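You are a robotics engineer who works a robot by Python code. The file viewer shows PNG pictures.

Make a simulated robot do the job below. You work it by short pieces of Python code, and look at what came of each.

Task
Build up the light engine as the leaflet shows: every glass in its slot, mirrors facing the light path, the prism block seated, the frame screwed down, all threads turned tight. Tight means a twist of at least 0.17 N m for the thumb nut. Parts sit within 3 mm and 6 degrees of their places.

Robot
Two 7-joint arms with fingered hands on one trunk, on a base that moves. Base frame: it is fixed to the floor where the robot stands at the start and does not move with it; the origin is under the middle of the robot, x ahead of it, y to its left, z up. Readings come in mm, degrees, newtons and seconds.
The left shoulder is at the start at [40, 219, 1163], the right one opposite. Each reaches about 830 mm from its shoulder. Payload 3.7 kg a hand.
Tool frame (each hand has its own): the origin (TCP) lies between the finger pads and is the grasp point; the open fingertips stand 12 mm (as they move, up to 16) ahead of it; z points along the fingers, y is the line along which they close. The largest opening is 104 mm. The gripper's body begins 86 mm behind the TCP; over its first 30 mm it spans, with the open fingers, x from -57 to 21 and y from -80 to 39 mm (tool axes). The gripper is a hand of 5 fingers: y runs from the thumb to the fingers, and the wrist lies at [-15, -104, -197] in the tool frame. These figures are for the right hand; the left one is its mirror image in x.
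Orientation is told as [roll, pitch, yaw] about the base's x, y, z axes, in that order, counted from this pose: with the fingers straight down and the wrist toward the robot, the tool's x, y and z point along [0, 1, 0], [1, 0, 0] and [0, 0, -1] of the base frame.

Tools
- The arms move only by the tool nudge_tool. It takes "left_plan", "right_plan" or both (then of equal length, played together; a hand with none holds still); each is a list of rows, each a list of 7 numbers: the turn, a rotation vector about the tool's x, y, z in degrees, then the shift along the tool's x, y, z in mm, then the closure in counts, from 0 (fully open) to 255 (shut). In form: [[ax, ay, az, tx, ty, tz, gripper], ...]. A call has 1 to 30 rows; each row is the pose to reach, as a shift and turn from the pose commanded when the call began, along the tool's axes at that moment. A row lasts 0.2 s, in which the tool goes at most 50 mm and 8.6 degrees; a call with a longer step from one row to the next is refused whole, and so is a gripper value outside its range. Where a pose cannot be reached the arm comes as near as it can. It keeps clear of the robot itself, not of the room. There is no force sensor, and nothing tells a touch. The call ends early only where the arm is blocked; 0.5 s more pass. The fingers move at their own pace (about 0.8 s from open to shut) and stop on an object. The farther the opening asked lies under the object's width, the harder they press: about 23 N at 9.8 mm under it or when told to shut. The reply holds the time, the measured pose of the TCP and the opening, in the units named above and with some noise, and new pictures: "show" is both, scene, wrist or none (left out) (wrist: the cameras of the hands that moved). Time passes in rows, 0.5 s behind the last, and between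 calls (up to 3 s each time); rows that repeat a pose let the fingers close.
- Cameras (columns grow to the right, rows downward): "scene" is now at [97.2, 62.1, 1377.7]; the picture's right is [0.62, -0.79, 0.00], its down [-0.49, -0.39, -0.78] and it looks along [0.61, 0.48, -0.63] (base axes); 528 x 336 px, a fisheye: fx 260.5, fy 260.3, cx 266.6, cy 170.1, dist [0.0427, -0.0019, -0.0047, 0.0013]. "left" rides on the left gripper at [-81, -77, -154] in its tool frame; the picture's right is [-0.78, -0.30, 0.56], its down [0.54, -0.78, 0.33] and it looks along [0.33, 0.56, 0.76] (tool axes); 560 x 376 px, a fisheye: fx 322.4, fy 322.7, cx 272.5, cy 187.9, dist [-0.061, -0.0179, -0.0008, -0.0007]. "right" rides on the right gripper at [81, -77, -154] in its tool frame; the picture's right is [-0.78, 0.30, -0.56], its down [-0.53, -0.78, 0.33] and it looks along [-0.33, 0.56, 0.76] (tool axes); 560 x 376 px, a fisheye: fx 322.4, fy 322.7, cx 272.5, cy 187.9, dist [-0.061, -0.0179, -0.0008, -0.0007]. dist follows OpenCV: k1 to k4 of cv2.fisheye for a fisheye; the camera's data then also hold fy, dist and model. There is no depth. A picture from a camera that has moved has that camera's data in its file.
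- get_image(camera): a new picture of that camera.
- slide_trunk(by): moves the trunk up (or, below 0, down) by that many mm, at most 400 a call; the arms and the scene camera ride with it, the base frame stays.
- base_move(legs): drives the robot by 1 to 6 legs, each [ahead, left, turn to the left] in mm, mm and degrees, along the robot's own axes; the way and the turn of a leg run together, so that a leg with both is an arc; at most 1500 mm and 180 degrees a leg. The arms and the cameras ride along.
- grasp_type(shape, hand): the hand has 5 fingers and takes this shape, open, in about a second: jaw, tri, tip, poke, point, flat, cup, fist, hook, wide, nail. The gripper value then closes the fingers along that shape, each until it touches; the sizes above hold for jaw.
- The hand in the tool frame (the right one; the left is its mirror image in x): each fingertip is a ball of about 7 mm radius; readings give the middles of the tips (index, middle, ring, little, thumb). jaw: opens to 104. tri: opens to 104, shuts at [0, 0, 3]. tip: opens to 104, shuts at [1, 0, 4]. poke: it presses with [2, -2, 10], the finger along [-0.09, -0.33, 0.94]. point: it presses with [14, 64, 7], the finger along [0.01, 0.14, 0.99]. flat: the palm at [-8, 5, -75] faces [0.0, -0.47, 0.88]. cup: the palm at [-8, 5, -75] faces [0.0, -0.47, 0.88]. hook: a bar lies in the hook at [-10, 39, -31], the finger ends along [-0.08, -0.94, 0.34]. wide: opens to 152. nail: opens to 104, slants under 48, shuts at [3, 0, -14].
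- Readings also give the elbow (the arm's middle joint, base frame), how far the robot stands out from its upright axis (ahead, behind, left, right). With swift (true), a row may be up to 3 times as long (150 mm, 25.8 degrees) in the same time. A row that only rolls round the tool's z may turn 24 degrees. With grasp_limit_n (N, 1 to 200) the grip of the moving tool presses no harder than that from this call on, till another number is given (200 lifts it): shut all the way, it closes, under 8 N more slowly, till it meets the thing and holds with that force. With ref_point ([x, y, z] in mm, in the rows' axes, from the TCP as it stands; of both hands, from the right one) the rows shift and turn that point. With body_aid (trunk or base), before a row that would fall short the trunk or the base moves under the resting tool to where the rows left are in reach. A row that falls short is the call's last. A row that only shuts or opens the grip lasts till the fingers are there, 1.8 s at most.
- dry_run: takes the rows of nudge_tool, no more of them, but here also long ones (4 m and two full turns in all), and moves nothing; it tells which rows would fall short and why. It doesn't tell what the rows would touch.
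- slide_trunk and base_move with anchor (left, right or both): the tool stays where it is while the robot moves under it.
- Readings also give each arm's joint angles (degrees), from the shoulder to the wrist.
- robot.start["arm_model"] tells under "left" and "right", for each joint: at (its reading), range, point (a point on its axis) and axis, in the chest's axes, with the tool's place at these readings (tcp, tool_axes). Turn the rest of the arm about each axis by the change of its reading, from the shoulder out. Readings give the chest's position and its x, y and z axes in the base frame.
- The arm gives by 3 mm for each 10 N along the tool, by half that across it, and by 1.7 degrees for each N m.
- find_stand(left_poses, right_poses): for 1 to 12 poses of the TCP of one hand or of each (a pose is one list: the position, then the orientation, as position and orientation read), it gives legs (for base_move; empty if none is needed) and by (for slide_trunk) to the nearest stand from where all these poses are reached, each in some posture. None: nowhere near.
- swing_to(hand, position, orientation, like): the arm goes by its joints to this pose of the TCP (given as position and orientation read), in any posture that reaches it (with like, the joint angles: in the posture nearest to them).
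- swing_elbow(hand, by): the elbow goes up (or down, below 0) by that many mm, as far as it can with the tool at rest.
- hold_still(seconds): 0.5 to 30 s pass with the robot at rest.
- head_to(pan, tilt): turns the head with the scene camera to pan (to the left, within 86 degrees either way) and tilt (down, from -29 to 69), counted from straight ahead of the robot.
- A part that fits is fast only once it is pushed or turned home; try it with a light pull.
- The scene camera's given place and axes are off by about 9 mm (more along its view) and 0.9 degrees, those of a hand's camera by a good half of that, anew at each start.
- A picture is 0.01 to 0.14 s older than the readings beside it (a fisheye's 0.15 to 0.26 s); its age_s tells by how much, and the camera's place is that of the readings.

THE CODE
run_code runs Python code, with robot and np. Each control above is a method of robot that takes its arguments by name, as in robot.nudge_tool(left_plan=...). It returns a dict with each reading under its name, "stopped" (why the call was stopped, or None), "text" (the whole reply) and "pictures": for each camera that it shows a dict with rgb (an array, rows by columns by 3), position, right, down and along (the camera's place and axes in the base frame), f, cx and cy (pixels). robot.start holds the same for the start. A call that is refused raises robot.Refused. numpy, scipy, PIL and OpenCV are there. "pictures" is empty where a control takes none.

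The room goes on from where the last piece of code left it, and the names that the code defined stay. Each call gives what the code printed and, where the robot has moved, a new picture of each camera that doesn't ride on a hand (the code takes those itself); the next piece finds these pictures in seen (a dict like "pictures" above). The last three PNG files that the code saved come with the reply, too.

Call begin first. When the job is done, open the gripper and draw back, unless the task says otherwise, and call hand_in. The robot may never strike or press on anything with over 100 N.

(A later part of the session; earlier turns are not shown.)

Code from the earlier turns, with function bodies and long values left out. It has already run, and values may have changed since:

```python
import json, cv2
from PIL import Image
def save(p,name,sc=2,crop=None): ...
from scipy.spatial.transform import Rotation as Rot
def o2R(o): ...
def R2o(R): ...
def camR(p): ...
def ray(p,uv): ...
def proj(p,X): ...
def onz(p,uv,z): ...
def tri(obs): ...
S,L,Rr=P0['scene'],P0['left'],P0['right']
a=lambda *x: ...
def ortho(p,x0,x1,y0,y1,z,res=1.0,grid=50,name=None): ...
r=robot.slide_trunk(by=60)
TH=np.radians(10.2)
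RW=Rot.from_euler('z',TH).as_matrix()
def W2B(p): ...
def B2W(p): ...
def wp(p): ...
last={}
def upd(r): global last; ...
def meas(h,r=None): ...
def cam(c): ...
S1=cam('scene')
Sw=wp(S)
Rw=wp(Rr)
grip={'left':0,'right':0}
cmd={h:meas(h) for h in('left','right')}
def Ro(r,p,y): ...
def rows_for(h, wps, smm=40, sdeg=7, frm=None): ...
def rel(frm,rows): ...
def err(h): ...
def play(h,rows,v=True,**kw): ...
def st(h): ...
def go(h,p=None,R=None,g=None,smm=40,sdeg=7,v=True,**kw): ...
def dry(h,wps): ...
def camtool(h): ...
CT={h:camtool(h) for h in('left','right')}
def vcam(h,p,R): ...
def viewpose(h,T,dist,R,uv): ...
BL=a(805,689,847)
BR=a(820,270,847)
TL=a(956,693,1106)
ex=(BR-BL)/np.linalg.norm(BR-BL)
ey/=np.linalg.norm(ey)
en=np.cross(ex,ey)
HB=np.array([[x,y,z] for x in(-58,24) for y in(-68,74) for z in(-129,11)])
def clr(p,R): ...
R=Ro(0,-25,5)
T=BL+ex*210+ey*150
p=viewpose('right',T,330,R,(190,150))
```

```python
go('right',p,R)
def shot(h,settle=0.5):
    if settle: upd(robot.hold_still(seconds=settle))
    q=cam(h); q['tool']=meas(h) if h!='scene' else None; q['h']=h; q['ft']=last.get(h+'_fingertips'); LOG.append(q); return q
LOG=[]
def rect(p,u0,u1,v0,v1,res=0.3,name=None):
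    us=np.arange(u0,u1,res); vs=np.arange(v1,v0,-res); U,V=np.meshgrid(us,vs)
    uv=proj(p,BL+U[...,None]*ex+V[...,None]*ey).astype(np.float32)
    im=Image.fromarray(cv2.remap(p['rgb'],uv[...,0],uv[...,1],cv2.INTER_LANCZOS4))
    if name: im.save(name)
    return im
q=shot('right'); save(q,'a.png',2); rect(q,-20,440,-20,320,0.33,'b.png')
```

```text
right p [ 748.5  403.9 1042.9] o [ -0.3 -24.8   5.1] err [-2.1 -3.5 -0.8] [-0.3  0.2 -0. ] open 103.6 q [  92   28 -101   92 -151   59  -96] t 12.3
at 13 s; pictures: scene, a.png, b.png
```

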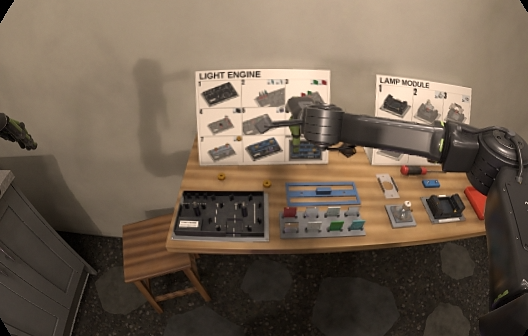

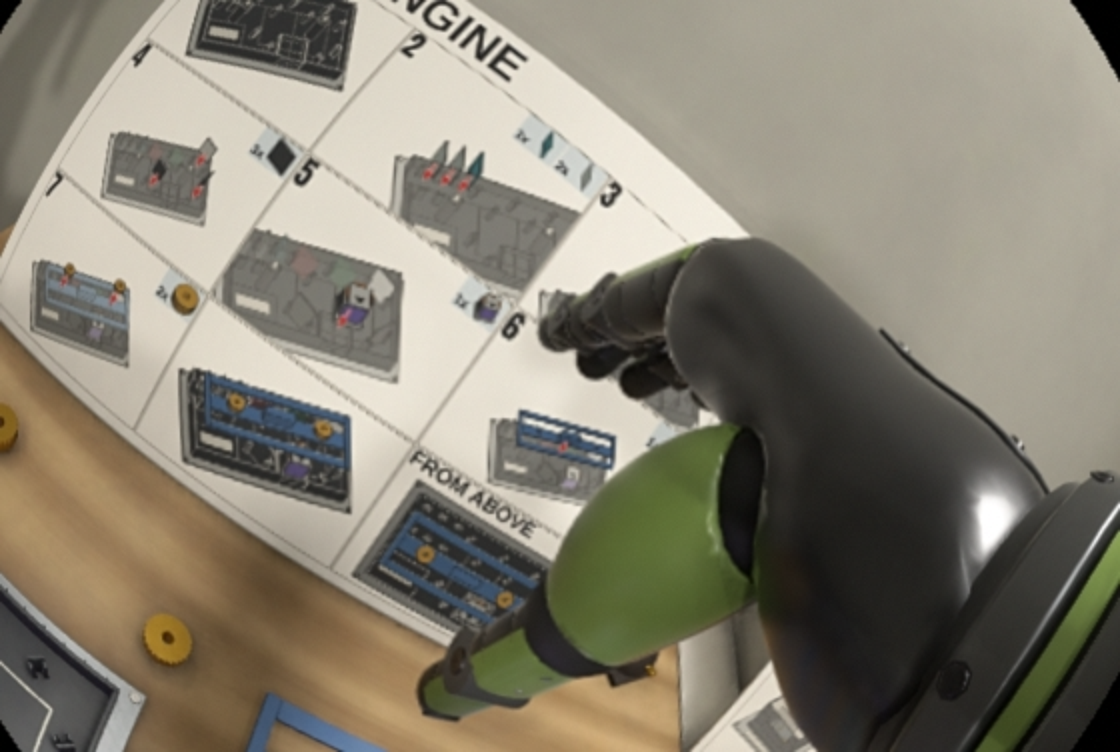

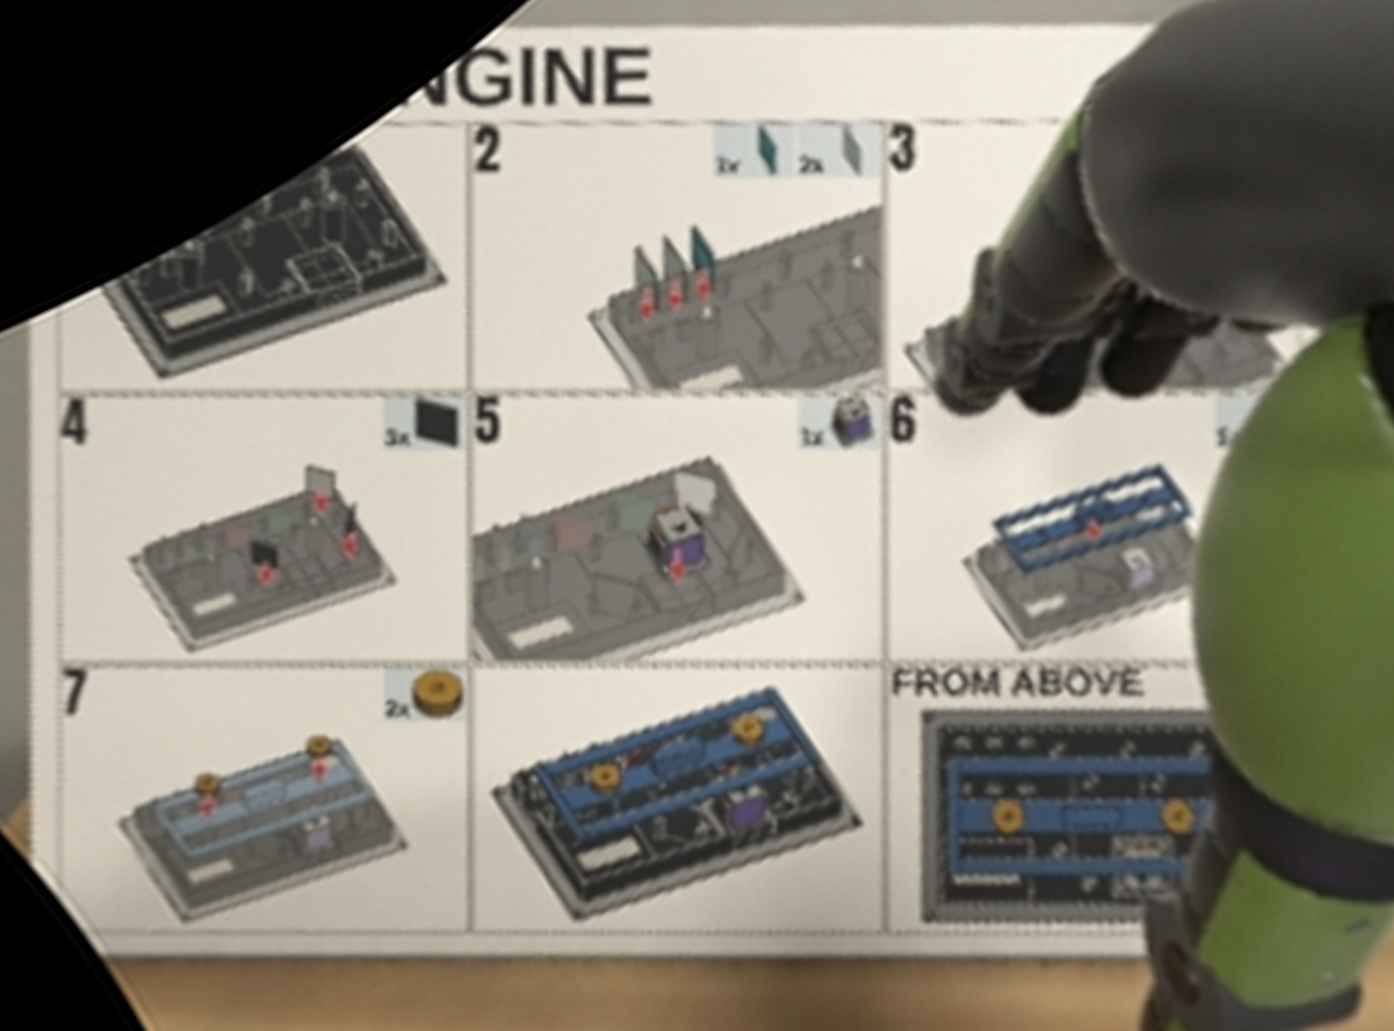

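```python
def panel(i,j): return BL+ex*(72+138*j)+ey*(40+90*(2-i))
R=Ro(8,-30,-12)
for (i,j) in [(0,0),(0,1),(0,2),(1,0),(1,1),(1,2),(2,0),(2,1),(2,2)]:
    p=viewpose('right',panel(i,j),215,R,(135,135)); print(i,j,p,clr(p,R),ray(vcam('right',p,R),a(135,135)),dry('right',[(p,R)])[:80])
```

```text
0 0 [ 864.1  520.5 1037. ] (np.float64(3.030676415394595), np.float64(986.5635141968469)) [ 0.9  0.  -0.5] every row is in reach
right fingertips at the last pose, as now bent (base frame
0 1 [ 869.1  382.6 1037. ] (np.float64(3.0306764153946233), np.float64(986.5635141968469)) [ 0.9  0.  -0.5] every row is in reach
right fingertips at the last pose, as now bent (base frame
0 2 [ 874.   244.7 1037. ] (np.float64(3.030676415394467), np.float64(986.5635141968469)) [ 0.9  0.  -0.5] every row is in reach
right fingertips at the last pose, as now bent (base frame
1 0 [818.8 518.9 959.2] (np.float64(3.030676415394423), np.float64(908.8185933594457)) [ 0.9  0.  -0.5] every row is in reach
right fingertips at the last pose, as now bent (base frame
1 1 [823.8 381.  959.2] (np.float64(3.0306764153944514), np.float64(908.8185933594457)) [ 0.9  0.  -0.5] every row is in reach
right fingertips at the last pose, as now bent (base frame
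1 2 [828.7 243.1 959.2] (np.float64(3.03067641539448), np.float64(908.8185933594457)) [ 0.9  0.  -0.5] right hand would fall short: row 1 (row 1: joint 5 at its end (1 is at the shoul
2 0 [773.5 517.3 881.5] (np.float64(3.0306764153944967), np.float64(831.0736725220445)) [ 0.9  0.  -0.5] every row is in reach
right fingertips at the last pose, as now bent (base frame
2 1 [778.5 379.4 881.5] (np.float64(3.0306764153945287), np.float64(831.0736725220445)) [ 0.9  0.  -0.5] every row is in reach
right fingertips at the last pose, as now bent (base frame
2 2 [783.4 241.4 881.5] (np.float64(3.0306764153945642), np.float64(831.0736725220445)) [ 0.9  0.  -0.5] right hand would fall short: row 1 (row 1: joint 5 at its end (1 is at the shoul
at 13 s; pictures: scene
```

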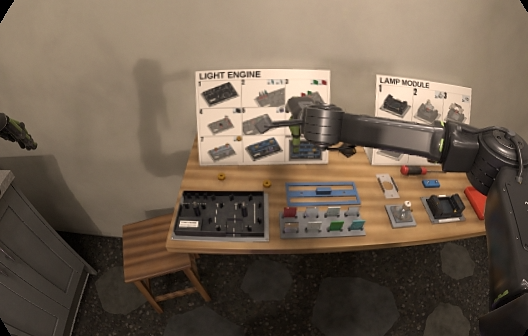

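```python
upd(robot.grasp_type(shape='fist',hand='right'))
HB=np.array([[x,y,z] for x in(-58,28) for y in(-52,41) for z in(-129,-12)])
R=Ro(8,-30,-8)
PV={}
def rectT(q,T,name,w=85,h=60,res=0.16):
    u=(T-BL)@ex; v=(T-BL)@ey
    return rect(q,u-w,u+w,v-h,v+h,res,name)
def burst(h,n=4):
    q=shot(h); acc=q['rgb'].astype(float)
    for i in range(n-1): acc+=robot.get_image(camera=h)['pictures'][h]['rgb']
    q['rgb']=(acc/n).round().astype(np.uint8); return q
for (i,j) in [(0,0),(0,1),(0,2)]:
    p=viewpose('right',panel(i,j),215,R,(150,140)); c=clr(p,R); print(c)
    assert c[0]>25
    go('right',p,R); q=burst('right'); PV[i,j]=q; rectT(q,panel(i,j),f'p{j}.png')
```

```text
(np.float64(34.1233670388736), np.float64(1013.4986534727921))
right p [ 868.3  526.7 1038.3] o [  8.  -29.9  -8.1] err [-1.5 -1.1  2.1] [ 0.   0.1 -0.1] open 0.0 q [  85  -11  -97   31 -152   44  -96] t 16.0
(np.float64(34.12336703887363), np.float64(1013.4986534727921))
right p [ 872.9  389.3 1036.9] o [  8.1 -30.   -8. ] err [-1.8 -0.6  0.7] [ 0.1 -0.   0.1] open 0.0 q [  87   14  -99   56 -154   43  -93] t 17.9
(np.float64(34.123367038873475), np.float64(1013.4986534727921))
right p [ 878.5  249.1 1037.6] o [  8.  -29.9  -8.1] err [-1.2 -2.9  1.4] [ 0.   0.1 -0.1] open 0.0 q [  88   30 -100   59 -150   31 -100] t 19.8
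at 20 s; pictures: scene, p0.png, p1.png, p2.png
```

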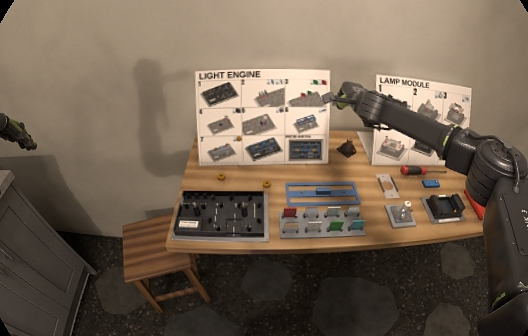

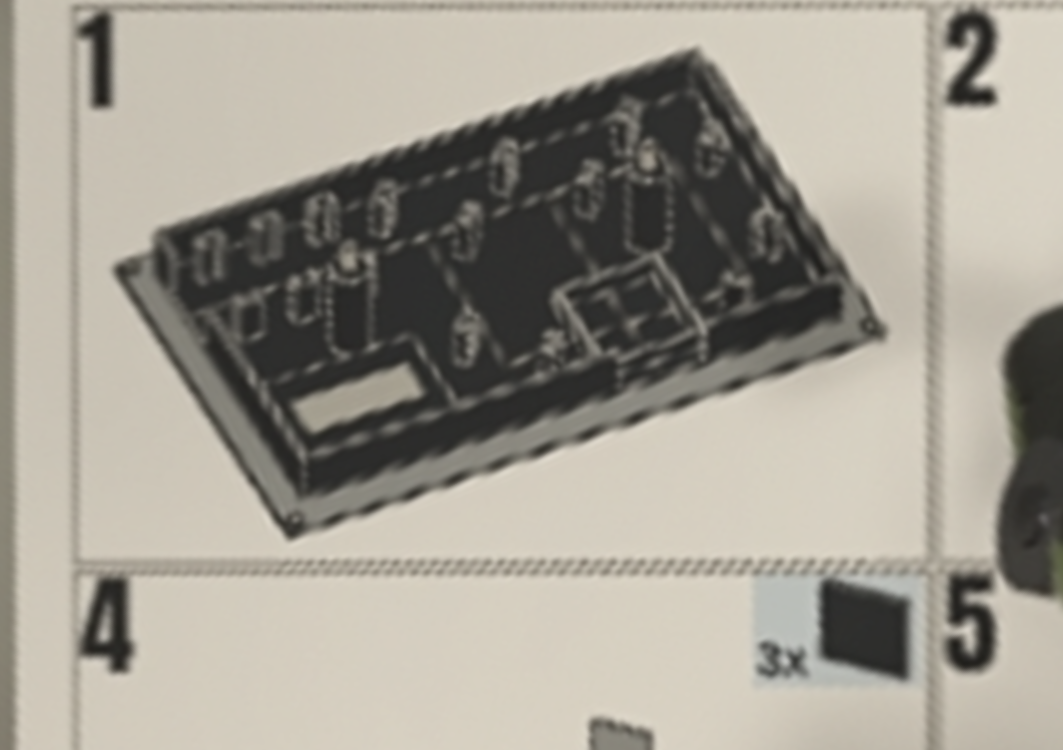

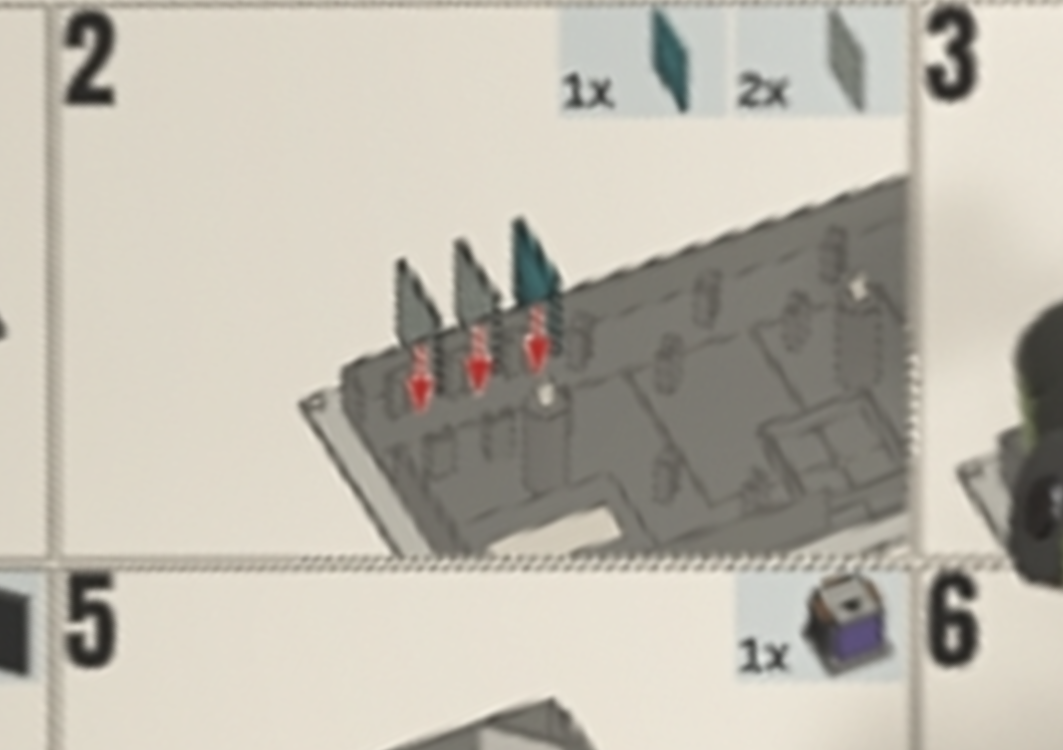

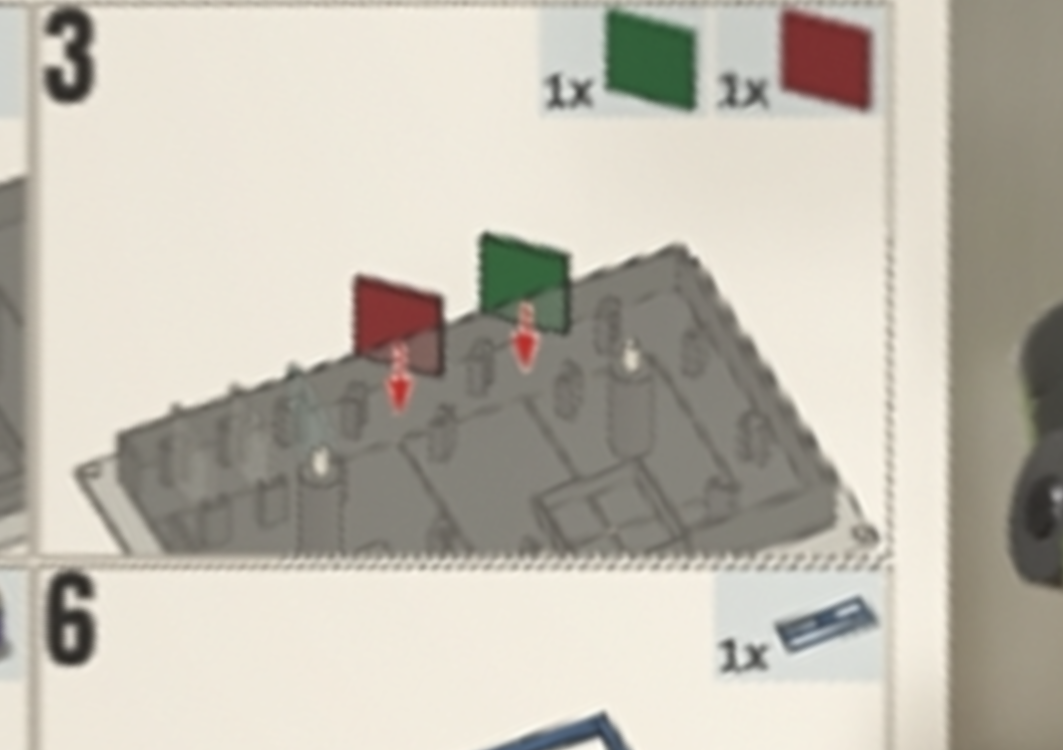

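```python
R=Ro(8,-22,-3)
for (i,j) in [(1,2),(1,1),(1,0)]:
    p=viewpose('right',panel(i,j),220,R,(150,140)); c=clr(p,R); print(c)
    assert c[0]>25 and c[1]>920
    go('right',p,R); q=burst('right'); PV[i,j]=q; rectT(q,panel(i,j),f'p{j}.png')
```

```text
(np.float64(27.019958156329416), np.float64(950.3429231142792))
right p [838.1 243.4 967.5] o [  8.2 -22.1  -3. ] err [-0.9 -2.3  1.2] [ 0.2 -0.1  0.1] open 0.0 q [  85   34 -104   64 -141   26 -106] t 21.4
(np.float64(27.01995815632938), np.float64(950.3429231142792))
right p [832.5 382.3 967.6] o [  8.  -21.9  -3.1] err [-1.5 -1.4  1.3] [ 0.   0.1 -0.1] open 0.0 q [  83   20 -100   63 -150   40  -96] t 23.1
(np.float64(27.019958156329345), np.float64(950.3429231142792))
right p [826.2 521.3 967.2] o [  7.9 -22.1  -3. ] err [-2.9 -0.3  0.9] [-0.1 -0.1 -0. ] open 0.0 q [  82   -2  -99   46 -149   45  -95] t 25.4
at 26 s; pictures: scene, p2.png, p1.png, p0.png
```

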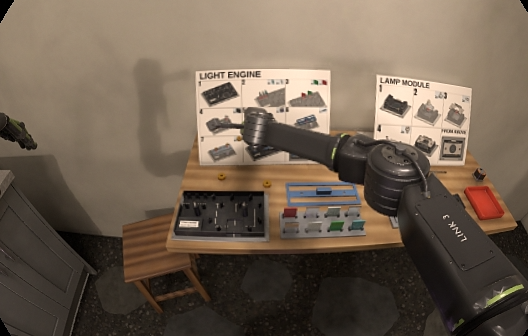

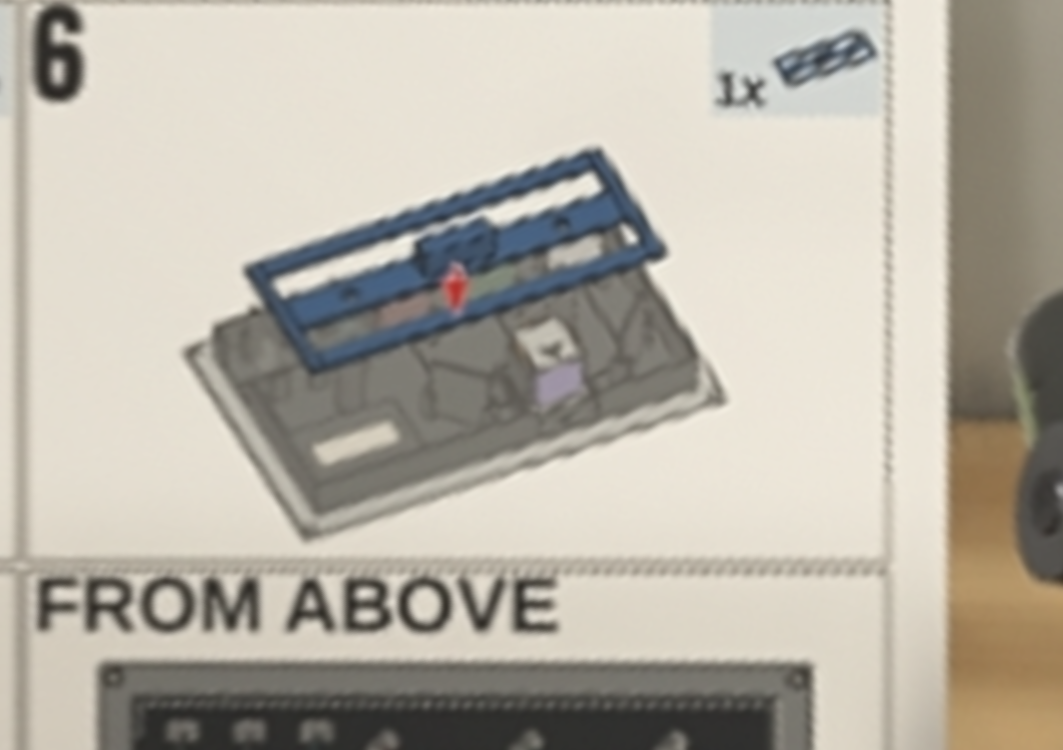

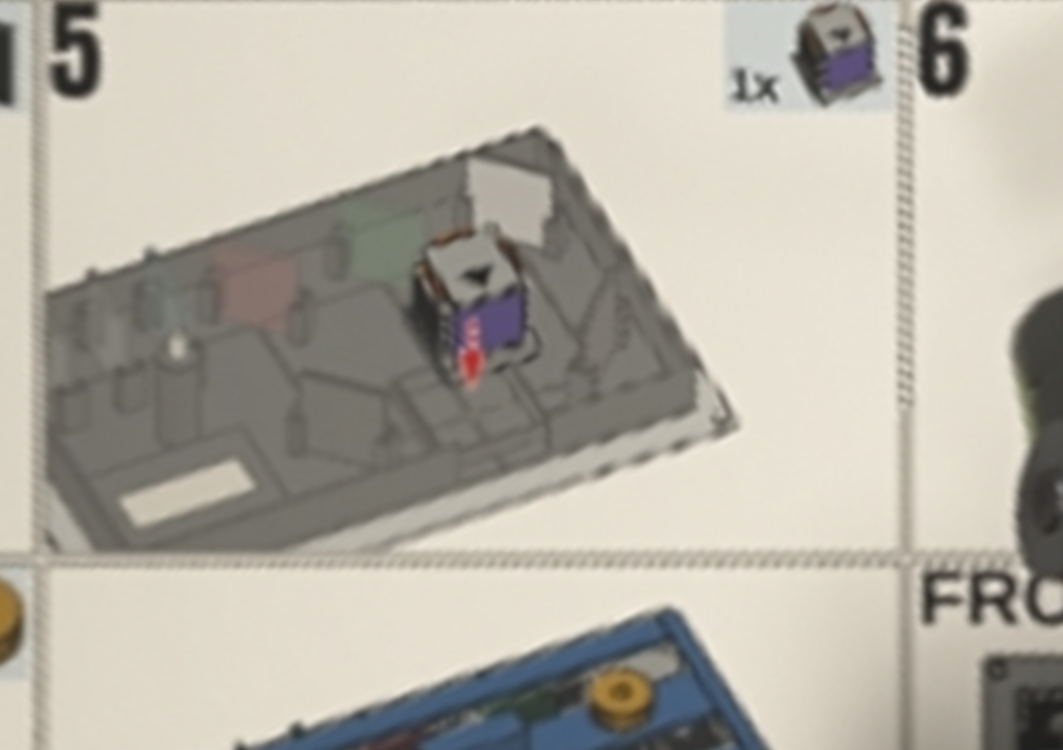

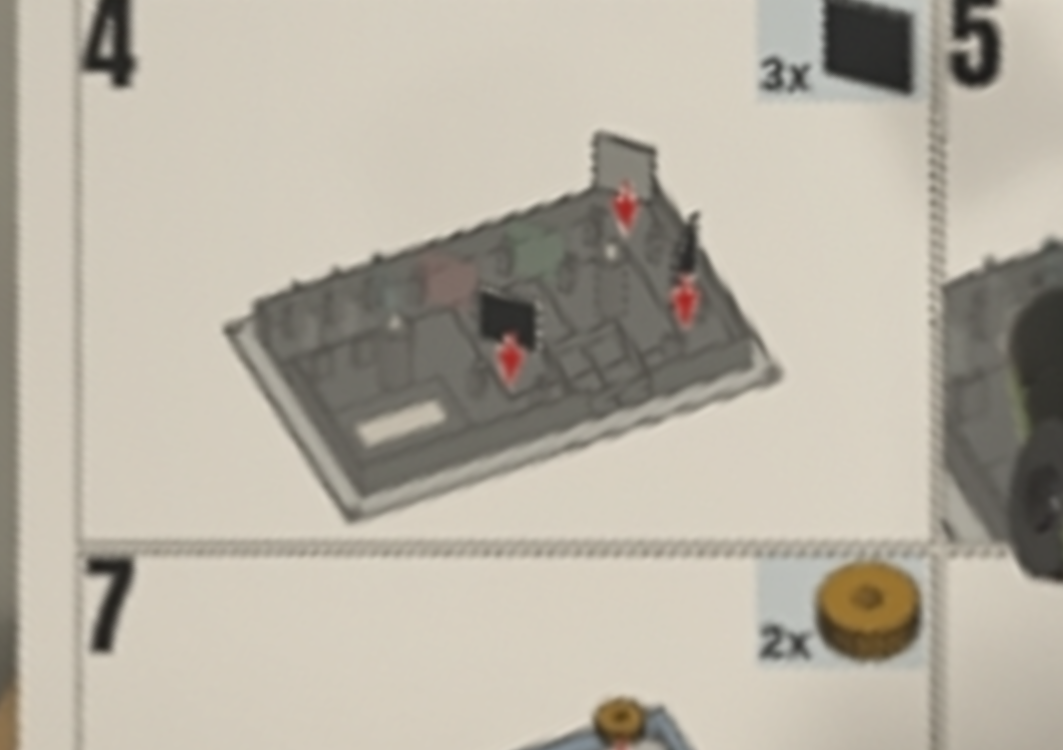

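```python
def st(h):
    p,R=meas(h); e=err(h)
    print(h,'p',p,'o',R2o(R),'err',e[0],e[1],'open',last[h+'_opening'],'q',np.array(last[h+'_joint angles']).round().astype(int),'elb',B2W(last[h+'_elbow']).round(),'t',last['time'])
st('right')
R=Ro(0,-8,5)
for (i,j) in [(2,0),(2,1),(2,2)]:
    p=viewpose('right',panel(i,j),255,R,(190,125)); c=clr(p,R); print(c)
    assert c[0]>25 and c[1]>910
    go('right',p,R); q=burst('right'); PV[i,j]=q; rectT(q,panel(i,j),f'p{j}.png')
```

```text
right p [826.  521.2 966.9] o [  8.  -22.1  -3. ] err [-3.  -0.5  0.6] [-0.  -0.1  0. ] open 0.0 q [  82   -2  -99   46 -149   45  -95] elb [ 450.  282. 1172.] t 25.9
(np.float64(58.25295888272344), np.float64(925.3416245471728))
right p [750.9 531.5 922.4] o [-0.3 -8.1  5.1] err [-3.6 -1.4  1.7] [-0.3 -0.1  0.1] open 0.0 q [  82    0 -101   56 -135   55 -108] elb [ 452.  273. 1173.] t 27.1
(np.float64(58.25295888272347), np.float64(925.3416245471728))
right p [754.8 392.3 923.1] o [-0.1 -8.   5.1] err [-4.6 -2.7  2.4] [-0.1 -0.   0.1] open 0.0 q [  84   22 -102   74 -136   50 -110] elb [ 439.  151. 1184.] t 28.9
(np.float64(58.25295888272331), np.float64(925.3416245471728))
right p [761.5 254.5 921.6] o [-0.2 -8.1  4.9] err [-2.9 -2.7  0.9] [-0.2 -0.1 -0.1] open 0.0 q [  84   38 -103   76 -128   39 -124] elb [ 396.   72. 1192.] t 30.7
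at 31 s; pictures: scene, p0.png, p1.png, p2.png
```

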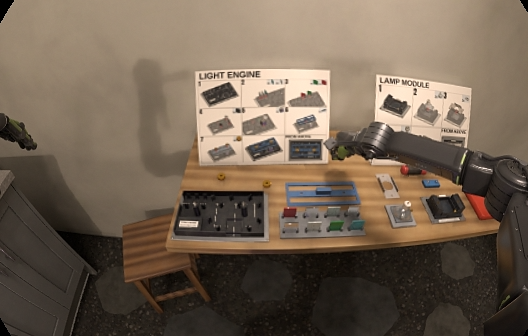

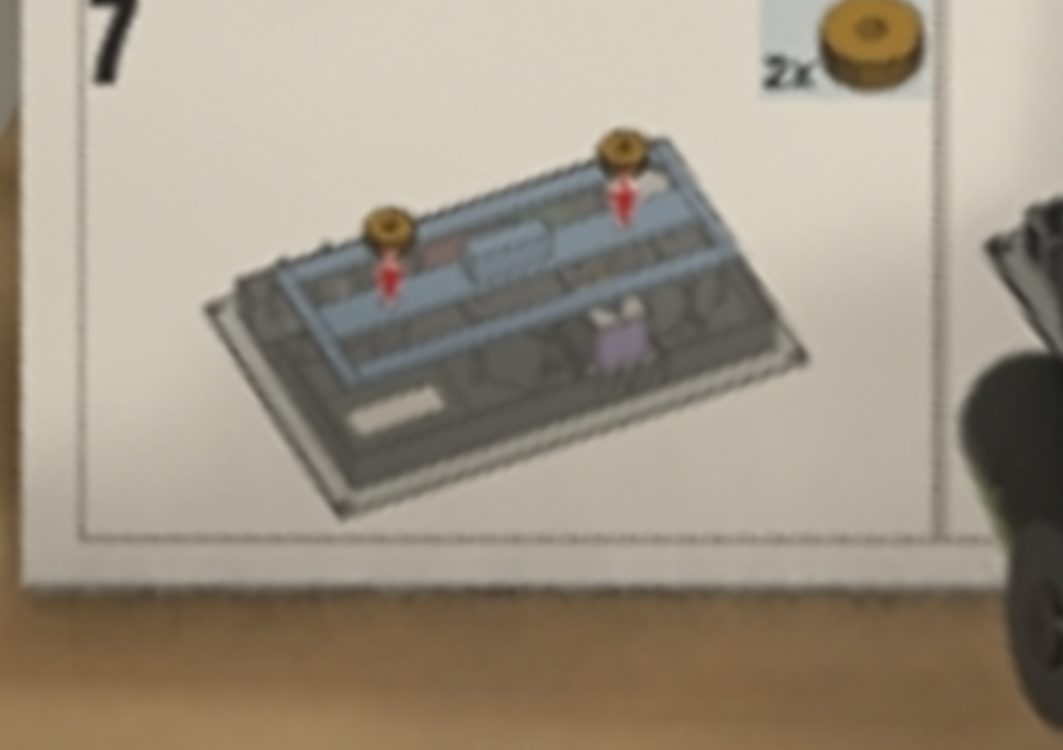

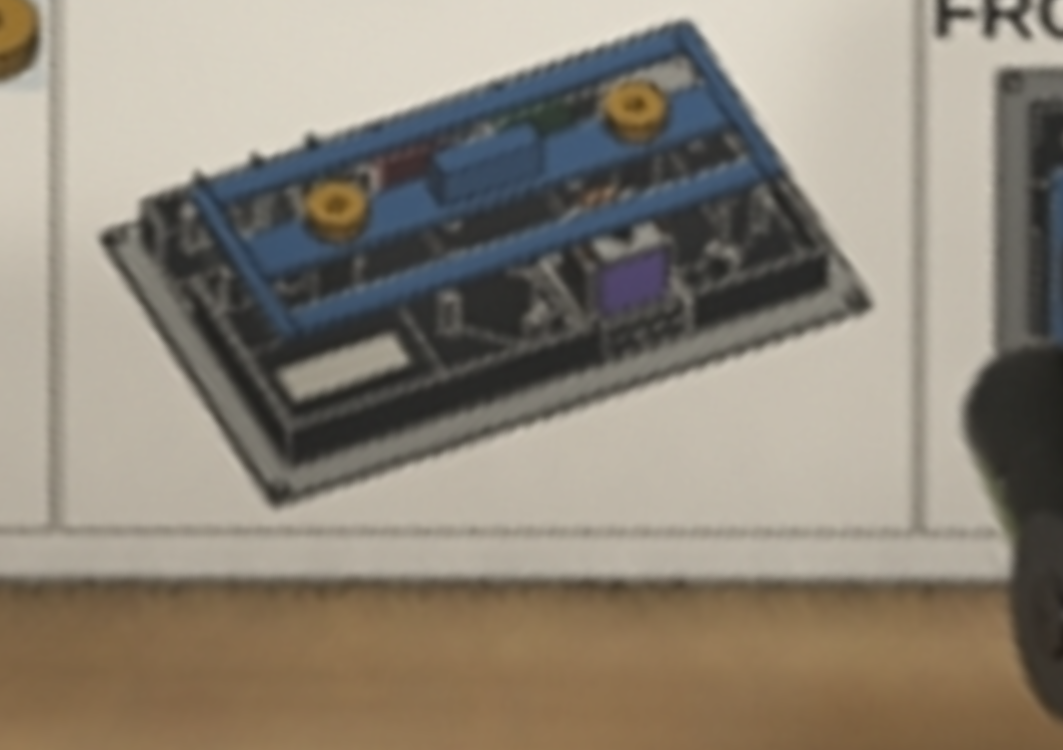

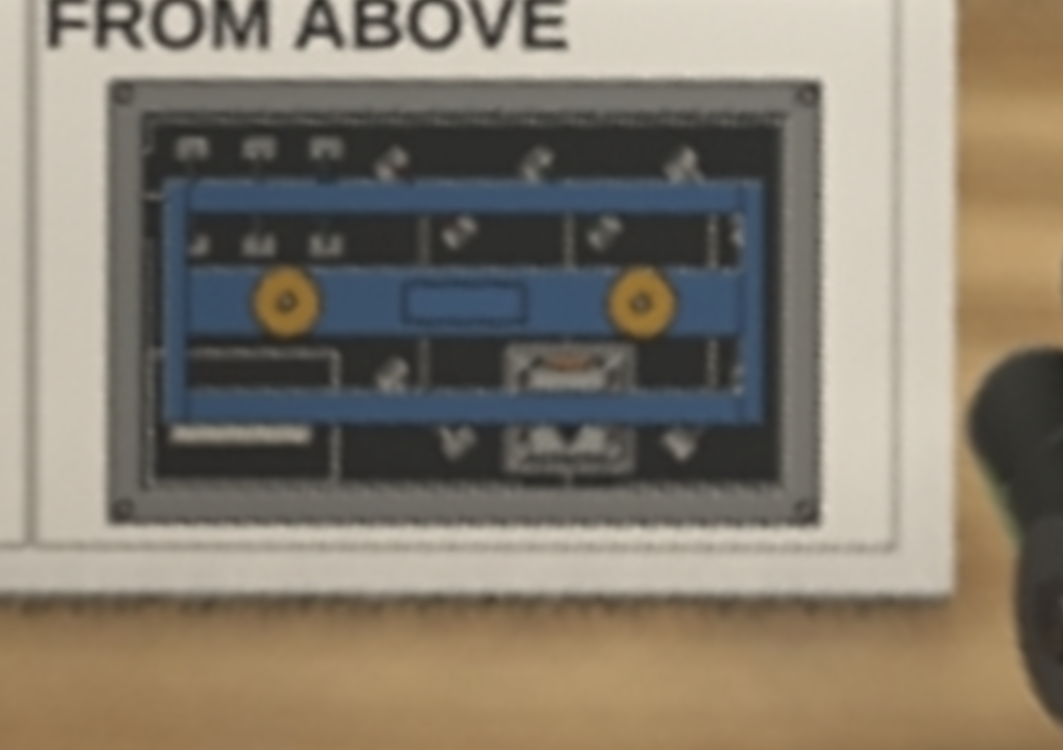

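```python
go('right',a(680,330,1020),Ro(0,0,0))
R=Ro(-25,20,0)
print(ray(vcam('right',p,R),a(200,160)))
for rr in [(0,0,0),(15,10,0),(15,20,0),(10,20,0),(20,20,0),(0,20,30)]:
    R=Ro(*rr); print(rr,ray(vcam('right',p,R),a(200,190))*100)
R=Ro(10,15,0); p=viewpose('right',a(610,600,850),300,R,(200,190)); print(p,dry('right',[(p,R)]))
```

```text
right p [ 677.3  327.5 1022.6] o [-0.1  0.  -0.1] err [-2.7 -2.5  2.6] [-0.1  0.  -0.1] open 0.0 q [  95   38  -99   96 -121   66 -112] elb [ 399.   73. 1252.] t 32.6
[ 0.3 -0.4 -0.9]
(0, 0, 0) [ 46.8 -15.6 -87. ]
(15, 10, 0) [ 30.8   7.4 -94.9]
(15, 20, 0) [ 13.8   7.4 -98.8]
(10, 20, 0) [ 13.7  -0.3 -99.1]
(20, 20, 0) [ 14.2  15.1 -97.8]
(0, 20, 30) [ 20.1  -6.4 -97.7]
[576.1 546.2 961.6] every row is in reach
right fingertips at the last pose, as now bent (base frame): [[478.0, 634.0, 1020.0], [479.0, 619.0, 1019.0], [479.0, 603.0, 1021.0], [482.0, 591.0, 1024.0], [488.0, 657.0, 981.0]]
at 33 s; pictures: scene
```

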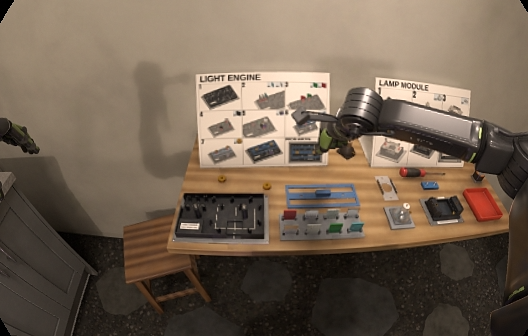

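```python
go('right',p+a(0,-10,10),R); q=burst('right'); V={'h1':q}; save(q,'a.png',2.5)
ortho(q,500,780,440,760,850,0.3,grid=20,name='b.png')
```

```text
right p [575.4 535.3 973.1] o [ 9.6 15.2  0. ] err [-0.7 -1.   1.5] [-0.4  0.2  0.1] open 0.0 q [  88   13  -95   93 -114   73  -91] elb [ 452.  199. 1217.] t 34.3
at 35 s; pictures: scene, a.png, b.png
```

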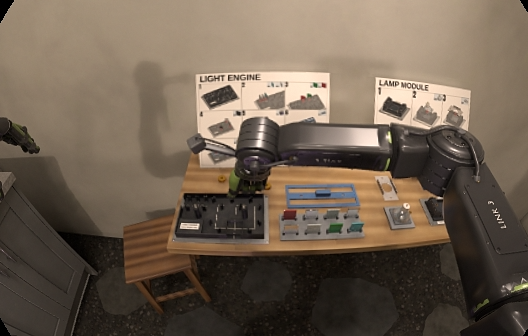

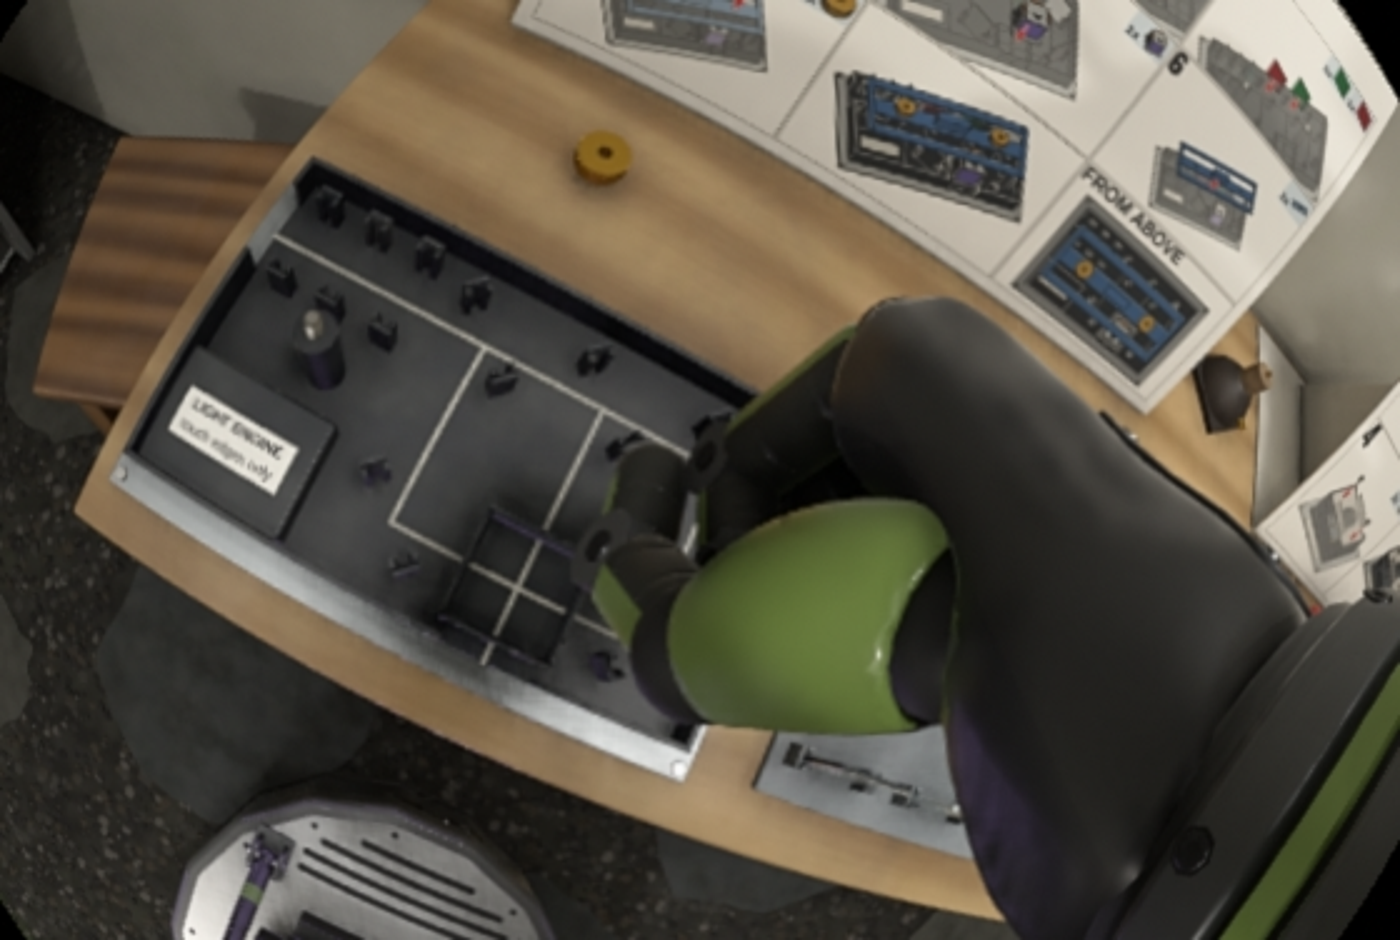

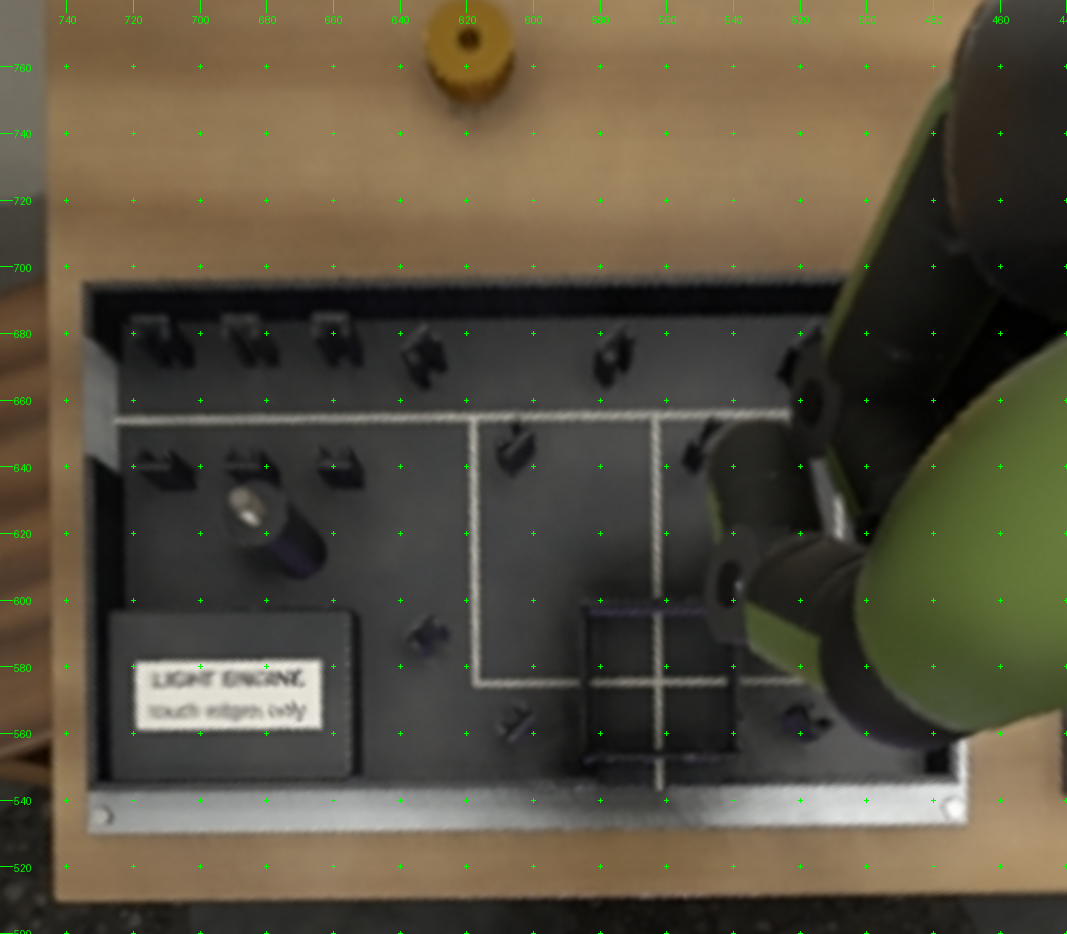

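```python
def view(h,T,dist,rpy,uv,key,zmin=925,n=4):
    R=Ro(*rpy); p=viewpose(h,a(*T),dist,R,uv)
    X=p+(HB*(1 if h=='right' else a(-1,1,1)))@R.T
    c=(((X-BL)@en).min(),X[:,2].min())
    t=dry(h,[(p,R)])
    if c[0]<25 or c[1]<zmin or 'every row' not in t: print('skip',key,p,c,t[:200]); return None
    go(h,p,R); q=burst(h,n); V[key]=q; return q
def sheet(keys,name,sc=1.3,cols=2):
    ims=[V[k]['rgb'] if isinstance(k,str) else k for k in keys if not isinstance(k,str) or k in V]
    while len(ims)%cols: ims.append(ims[0]*0)
    save(np.vstack([np.hstack(ims[i:i+cols]) for i in range(0,len(ims),cols)]),name,sc)
view('right',(615,560,850),300,(10,15,0),(150,190),'h2')
view('right',(615,590,850),280,(0,0,0),(160,170),'h3')
view('right',(615,590,850),300,(0,5,45),(160,170),'h4')
view('right',(615,590,850),300,(10,10,90),(160,170),'h5')
view('right',(615,590,850),320,(-10,10,20),(160,170),'h6')
view('right',(615,590,850),300,(10,0,-25),(160,170),'h7')
sheet(['h2','h3','h4','h5','h6','h7'],'a.png')
```

```text
right p [602.5 461.7 965.7] o [ 9.8 15.2 -0. ] err [-1.  -2.9  2.7] [-0.2  0.2  0.1] open 0.0 q [  87   24  -96   94 -113   69 -100] elb [ 439.  142. 1213.] t 36.3
right p [563.5 509.3 947. ] o [ 0.  -0.1  0.2] err [-1.8 -3.   2.4] [ 0.  -0.1  0.2] open 0.0 q [  88   12 -104  104 -133   81  -80] elb [ 450.  206. 1214.] t 37.9
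right p [633.2 498.5 968.2] o [-0.1  4.8 45. ] err [-2.  -2.2  1.1] [ 0.1 -0.2  0. ] open 0.0 q [  91   19 -102   85 -103   49 -152] elb [ 444.  168. 1234.] t 40.8
skip h5 [710.8 548.9 956. ] (np.float64(85.49683039051244), np.float64(950.5815637954238)) right hand would fall short: row 1 (row 1: joint 7 at its end (1 is at the shoulder); short by 74.0 mm and 37.0 degrees; no clear posture reaches the last pose from here; it does with the base 100.0 m
right p [ 590.2  521.6 1003. ] o [-9.9  9.8 19.8] err [-3.1 -3.7  1.8] [ 0.2 -0.2 -0.2] open 0.0 q [ 100    6 -104   90 -110   72 -115] elb [ 452.  235. 1281.] t 42.7
right p [518.2 525.4 949.2] o [  9.9  -0.3 -25.2] err [-2.9 -2.7  2. ] [-0.2 -0.2 -0.2] open 0.0 q [  91    4 -108  109 -128   92  -41] elb [ 457.  247. 1234.] t 45.2
at 46 s; pictures: scene, a.png
```

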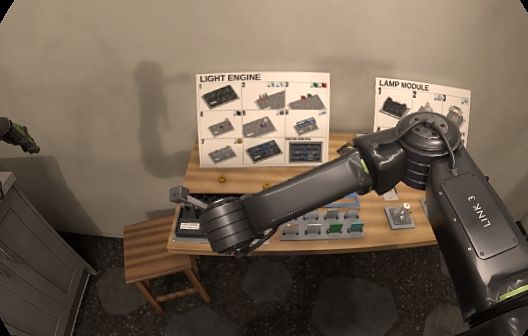

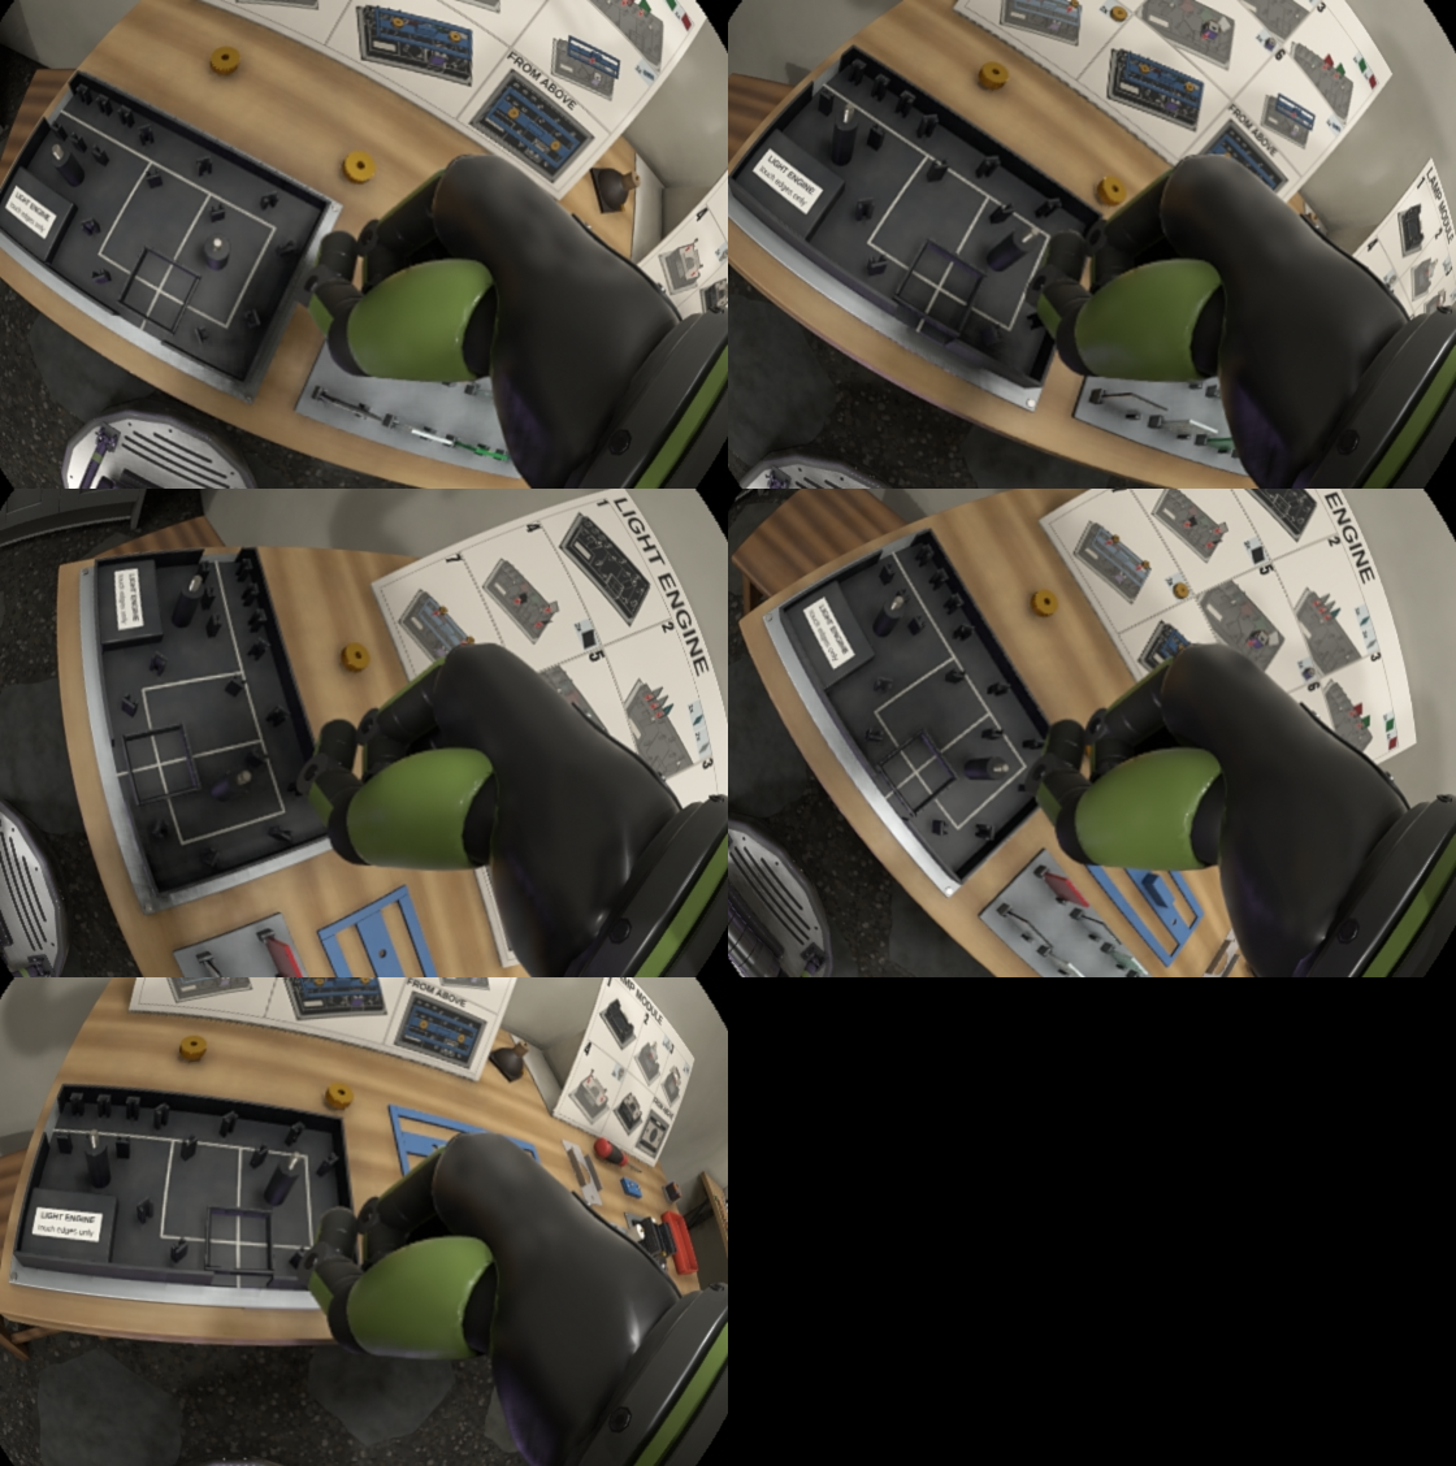

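```python
go('right',a(540,450,1000))
view('right',(590,330,860),260,(10,0,-25),(160,170),'r1')
view('right',(590,330,860),260,(0,-10,0),(160,170),'r2')
view('right',(590,330,860),270,(10,25,0),(160,150),'r3')
view('right',(590,330,860),290,(5,40,10),(160,150),'r4')
view('right',(680,330,860),290,(10,20,0),(160,170),'r5')
view('right',(610,330,860),290,(0,5,40),(160,170),'r6')
sheet(['r1','r2','r3','r4','r5','r6'],'a.png')
```

```text
right p [ 537.5  448.7 1003. ] o [ 10.   -0.1 -25. ] err [-2.5 -1.3  3. ] [-0.  -0.1 -0. ] open 0.0 q [  99   20 -106  119 -124   90  -48] elb [ 441.  164. 1273.] t 46.8
skip r1 [515.1 265.3 922.1] (np.float64(268.062427042395), np.float64(923.855214408027)) every row is in reach
right fingertips at the last pose, as now bent (base frame): [[451.0, 347.0, 981.0], [446.0, 332.0, 980.0], [439.0, 318.0, 981.0], [436.0, 306.0, 984.0], [479.0, 361.0, 947.0]]
right p [534.  250.2 930.3] o [-0.2 -9.9  0.3] err [-2.7 -1.7  1.7] [-0.2  0.1  0.3] open 0.0 q [  95   61 -125  132 -162   63  -82] elb [ 308.  -18. 1236.] t 48.5
right p [561.2 227.1 942.7] o [ 9.8 25.1  0.2] err [-3.5 -3.3  1.6] [-0.2  0.1  0.3] open 0.0 q [ 104   54 -122  101  -89   54 -130] elb [ 338.    5. 1270.] t 50.7
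right p [608.7 234.7 973.1] o [ 4.9 40.4 10.3] err [-3.1 -2.1  2.1] [-0.1  0.4  0.4] open 0.0 q [ 100   36 -117   70  -70   75 -158] elb [ 405.   81. 1267.] t 52.2
right p [656.8 233.1 963.8] o [10.3 20.3  0.1] err [-2.4 -2.5  2.1] [ 0.3  0.3 -0. ] open 0.0 q [ 102   43 -119   80  -80   52 -141] elb [ 379.   49. 1272.] t 53.8
skip r6 [625.3 241.6 967.8] (np.float64(174.68756929274693), np.float64(976.217938984878)) right hand would fall short: row 1 (row 1: joint 7 at its end (1 is at the shoulder); short by 5.0 mm and 7.0 degrees; another posture of the arm reaches the last pose; with body_aid the robot looks f
at 54 s; pictures: scene, a.png
```

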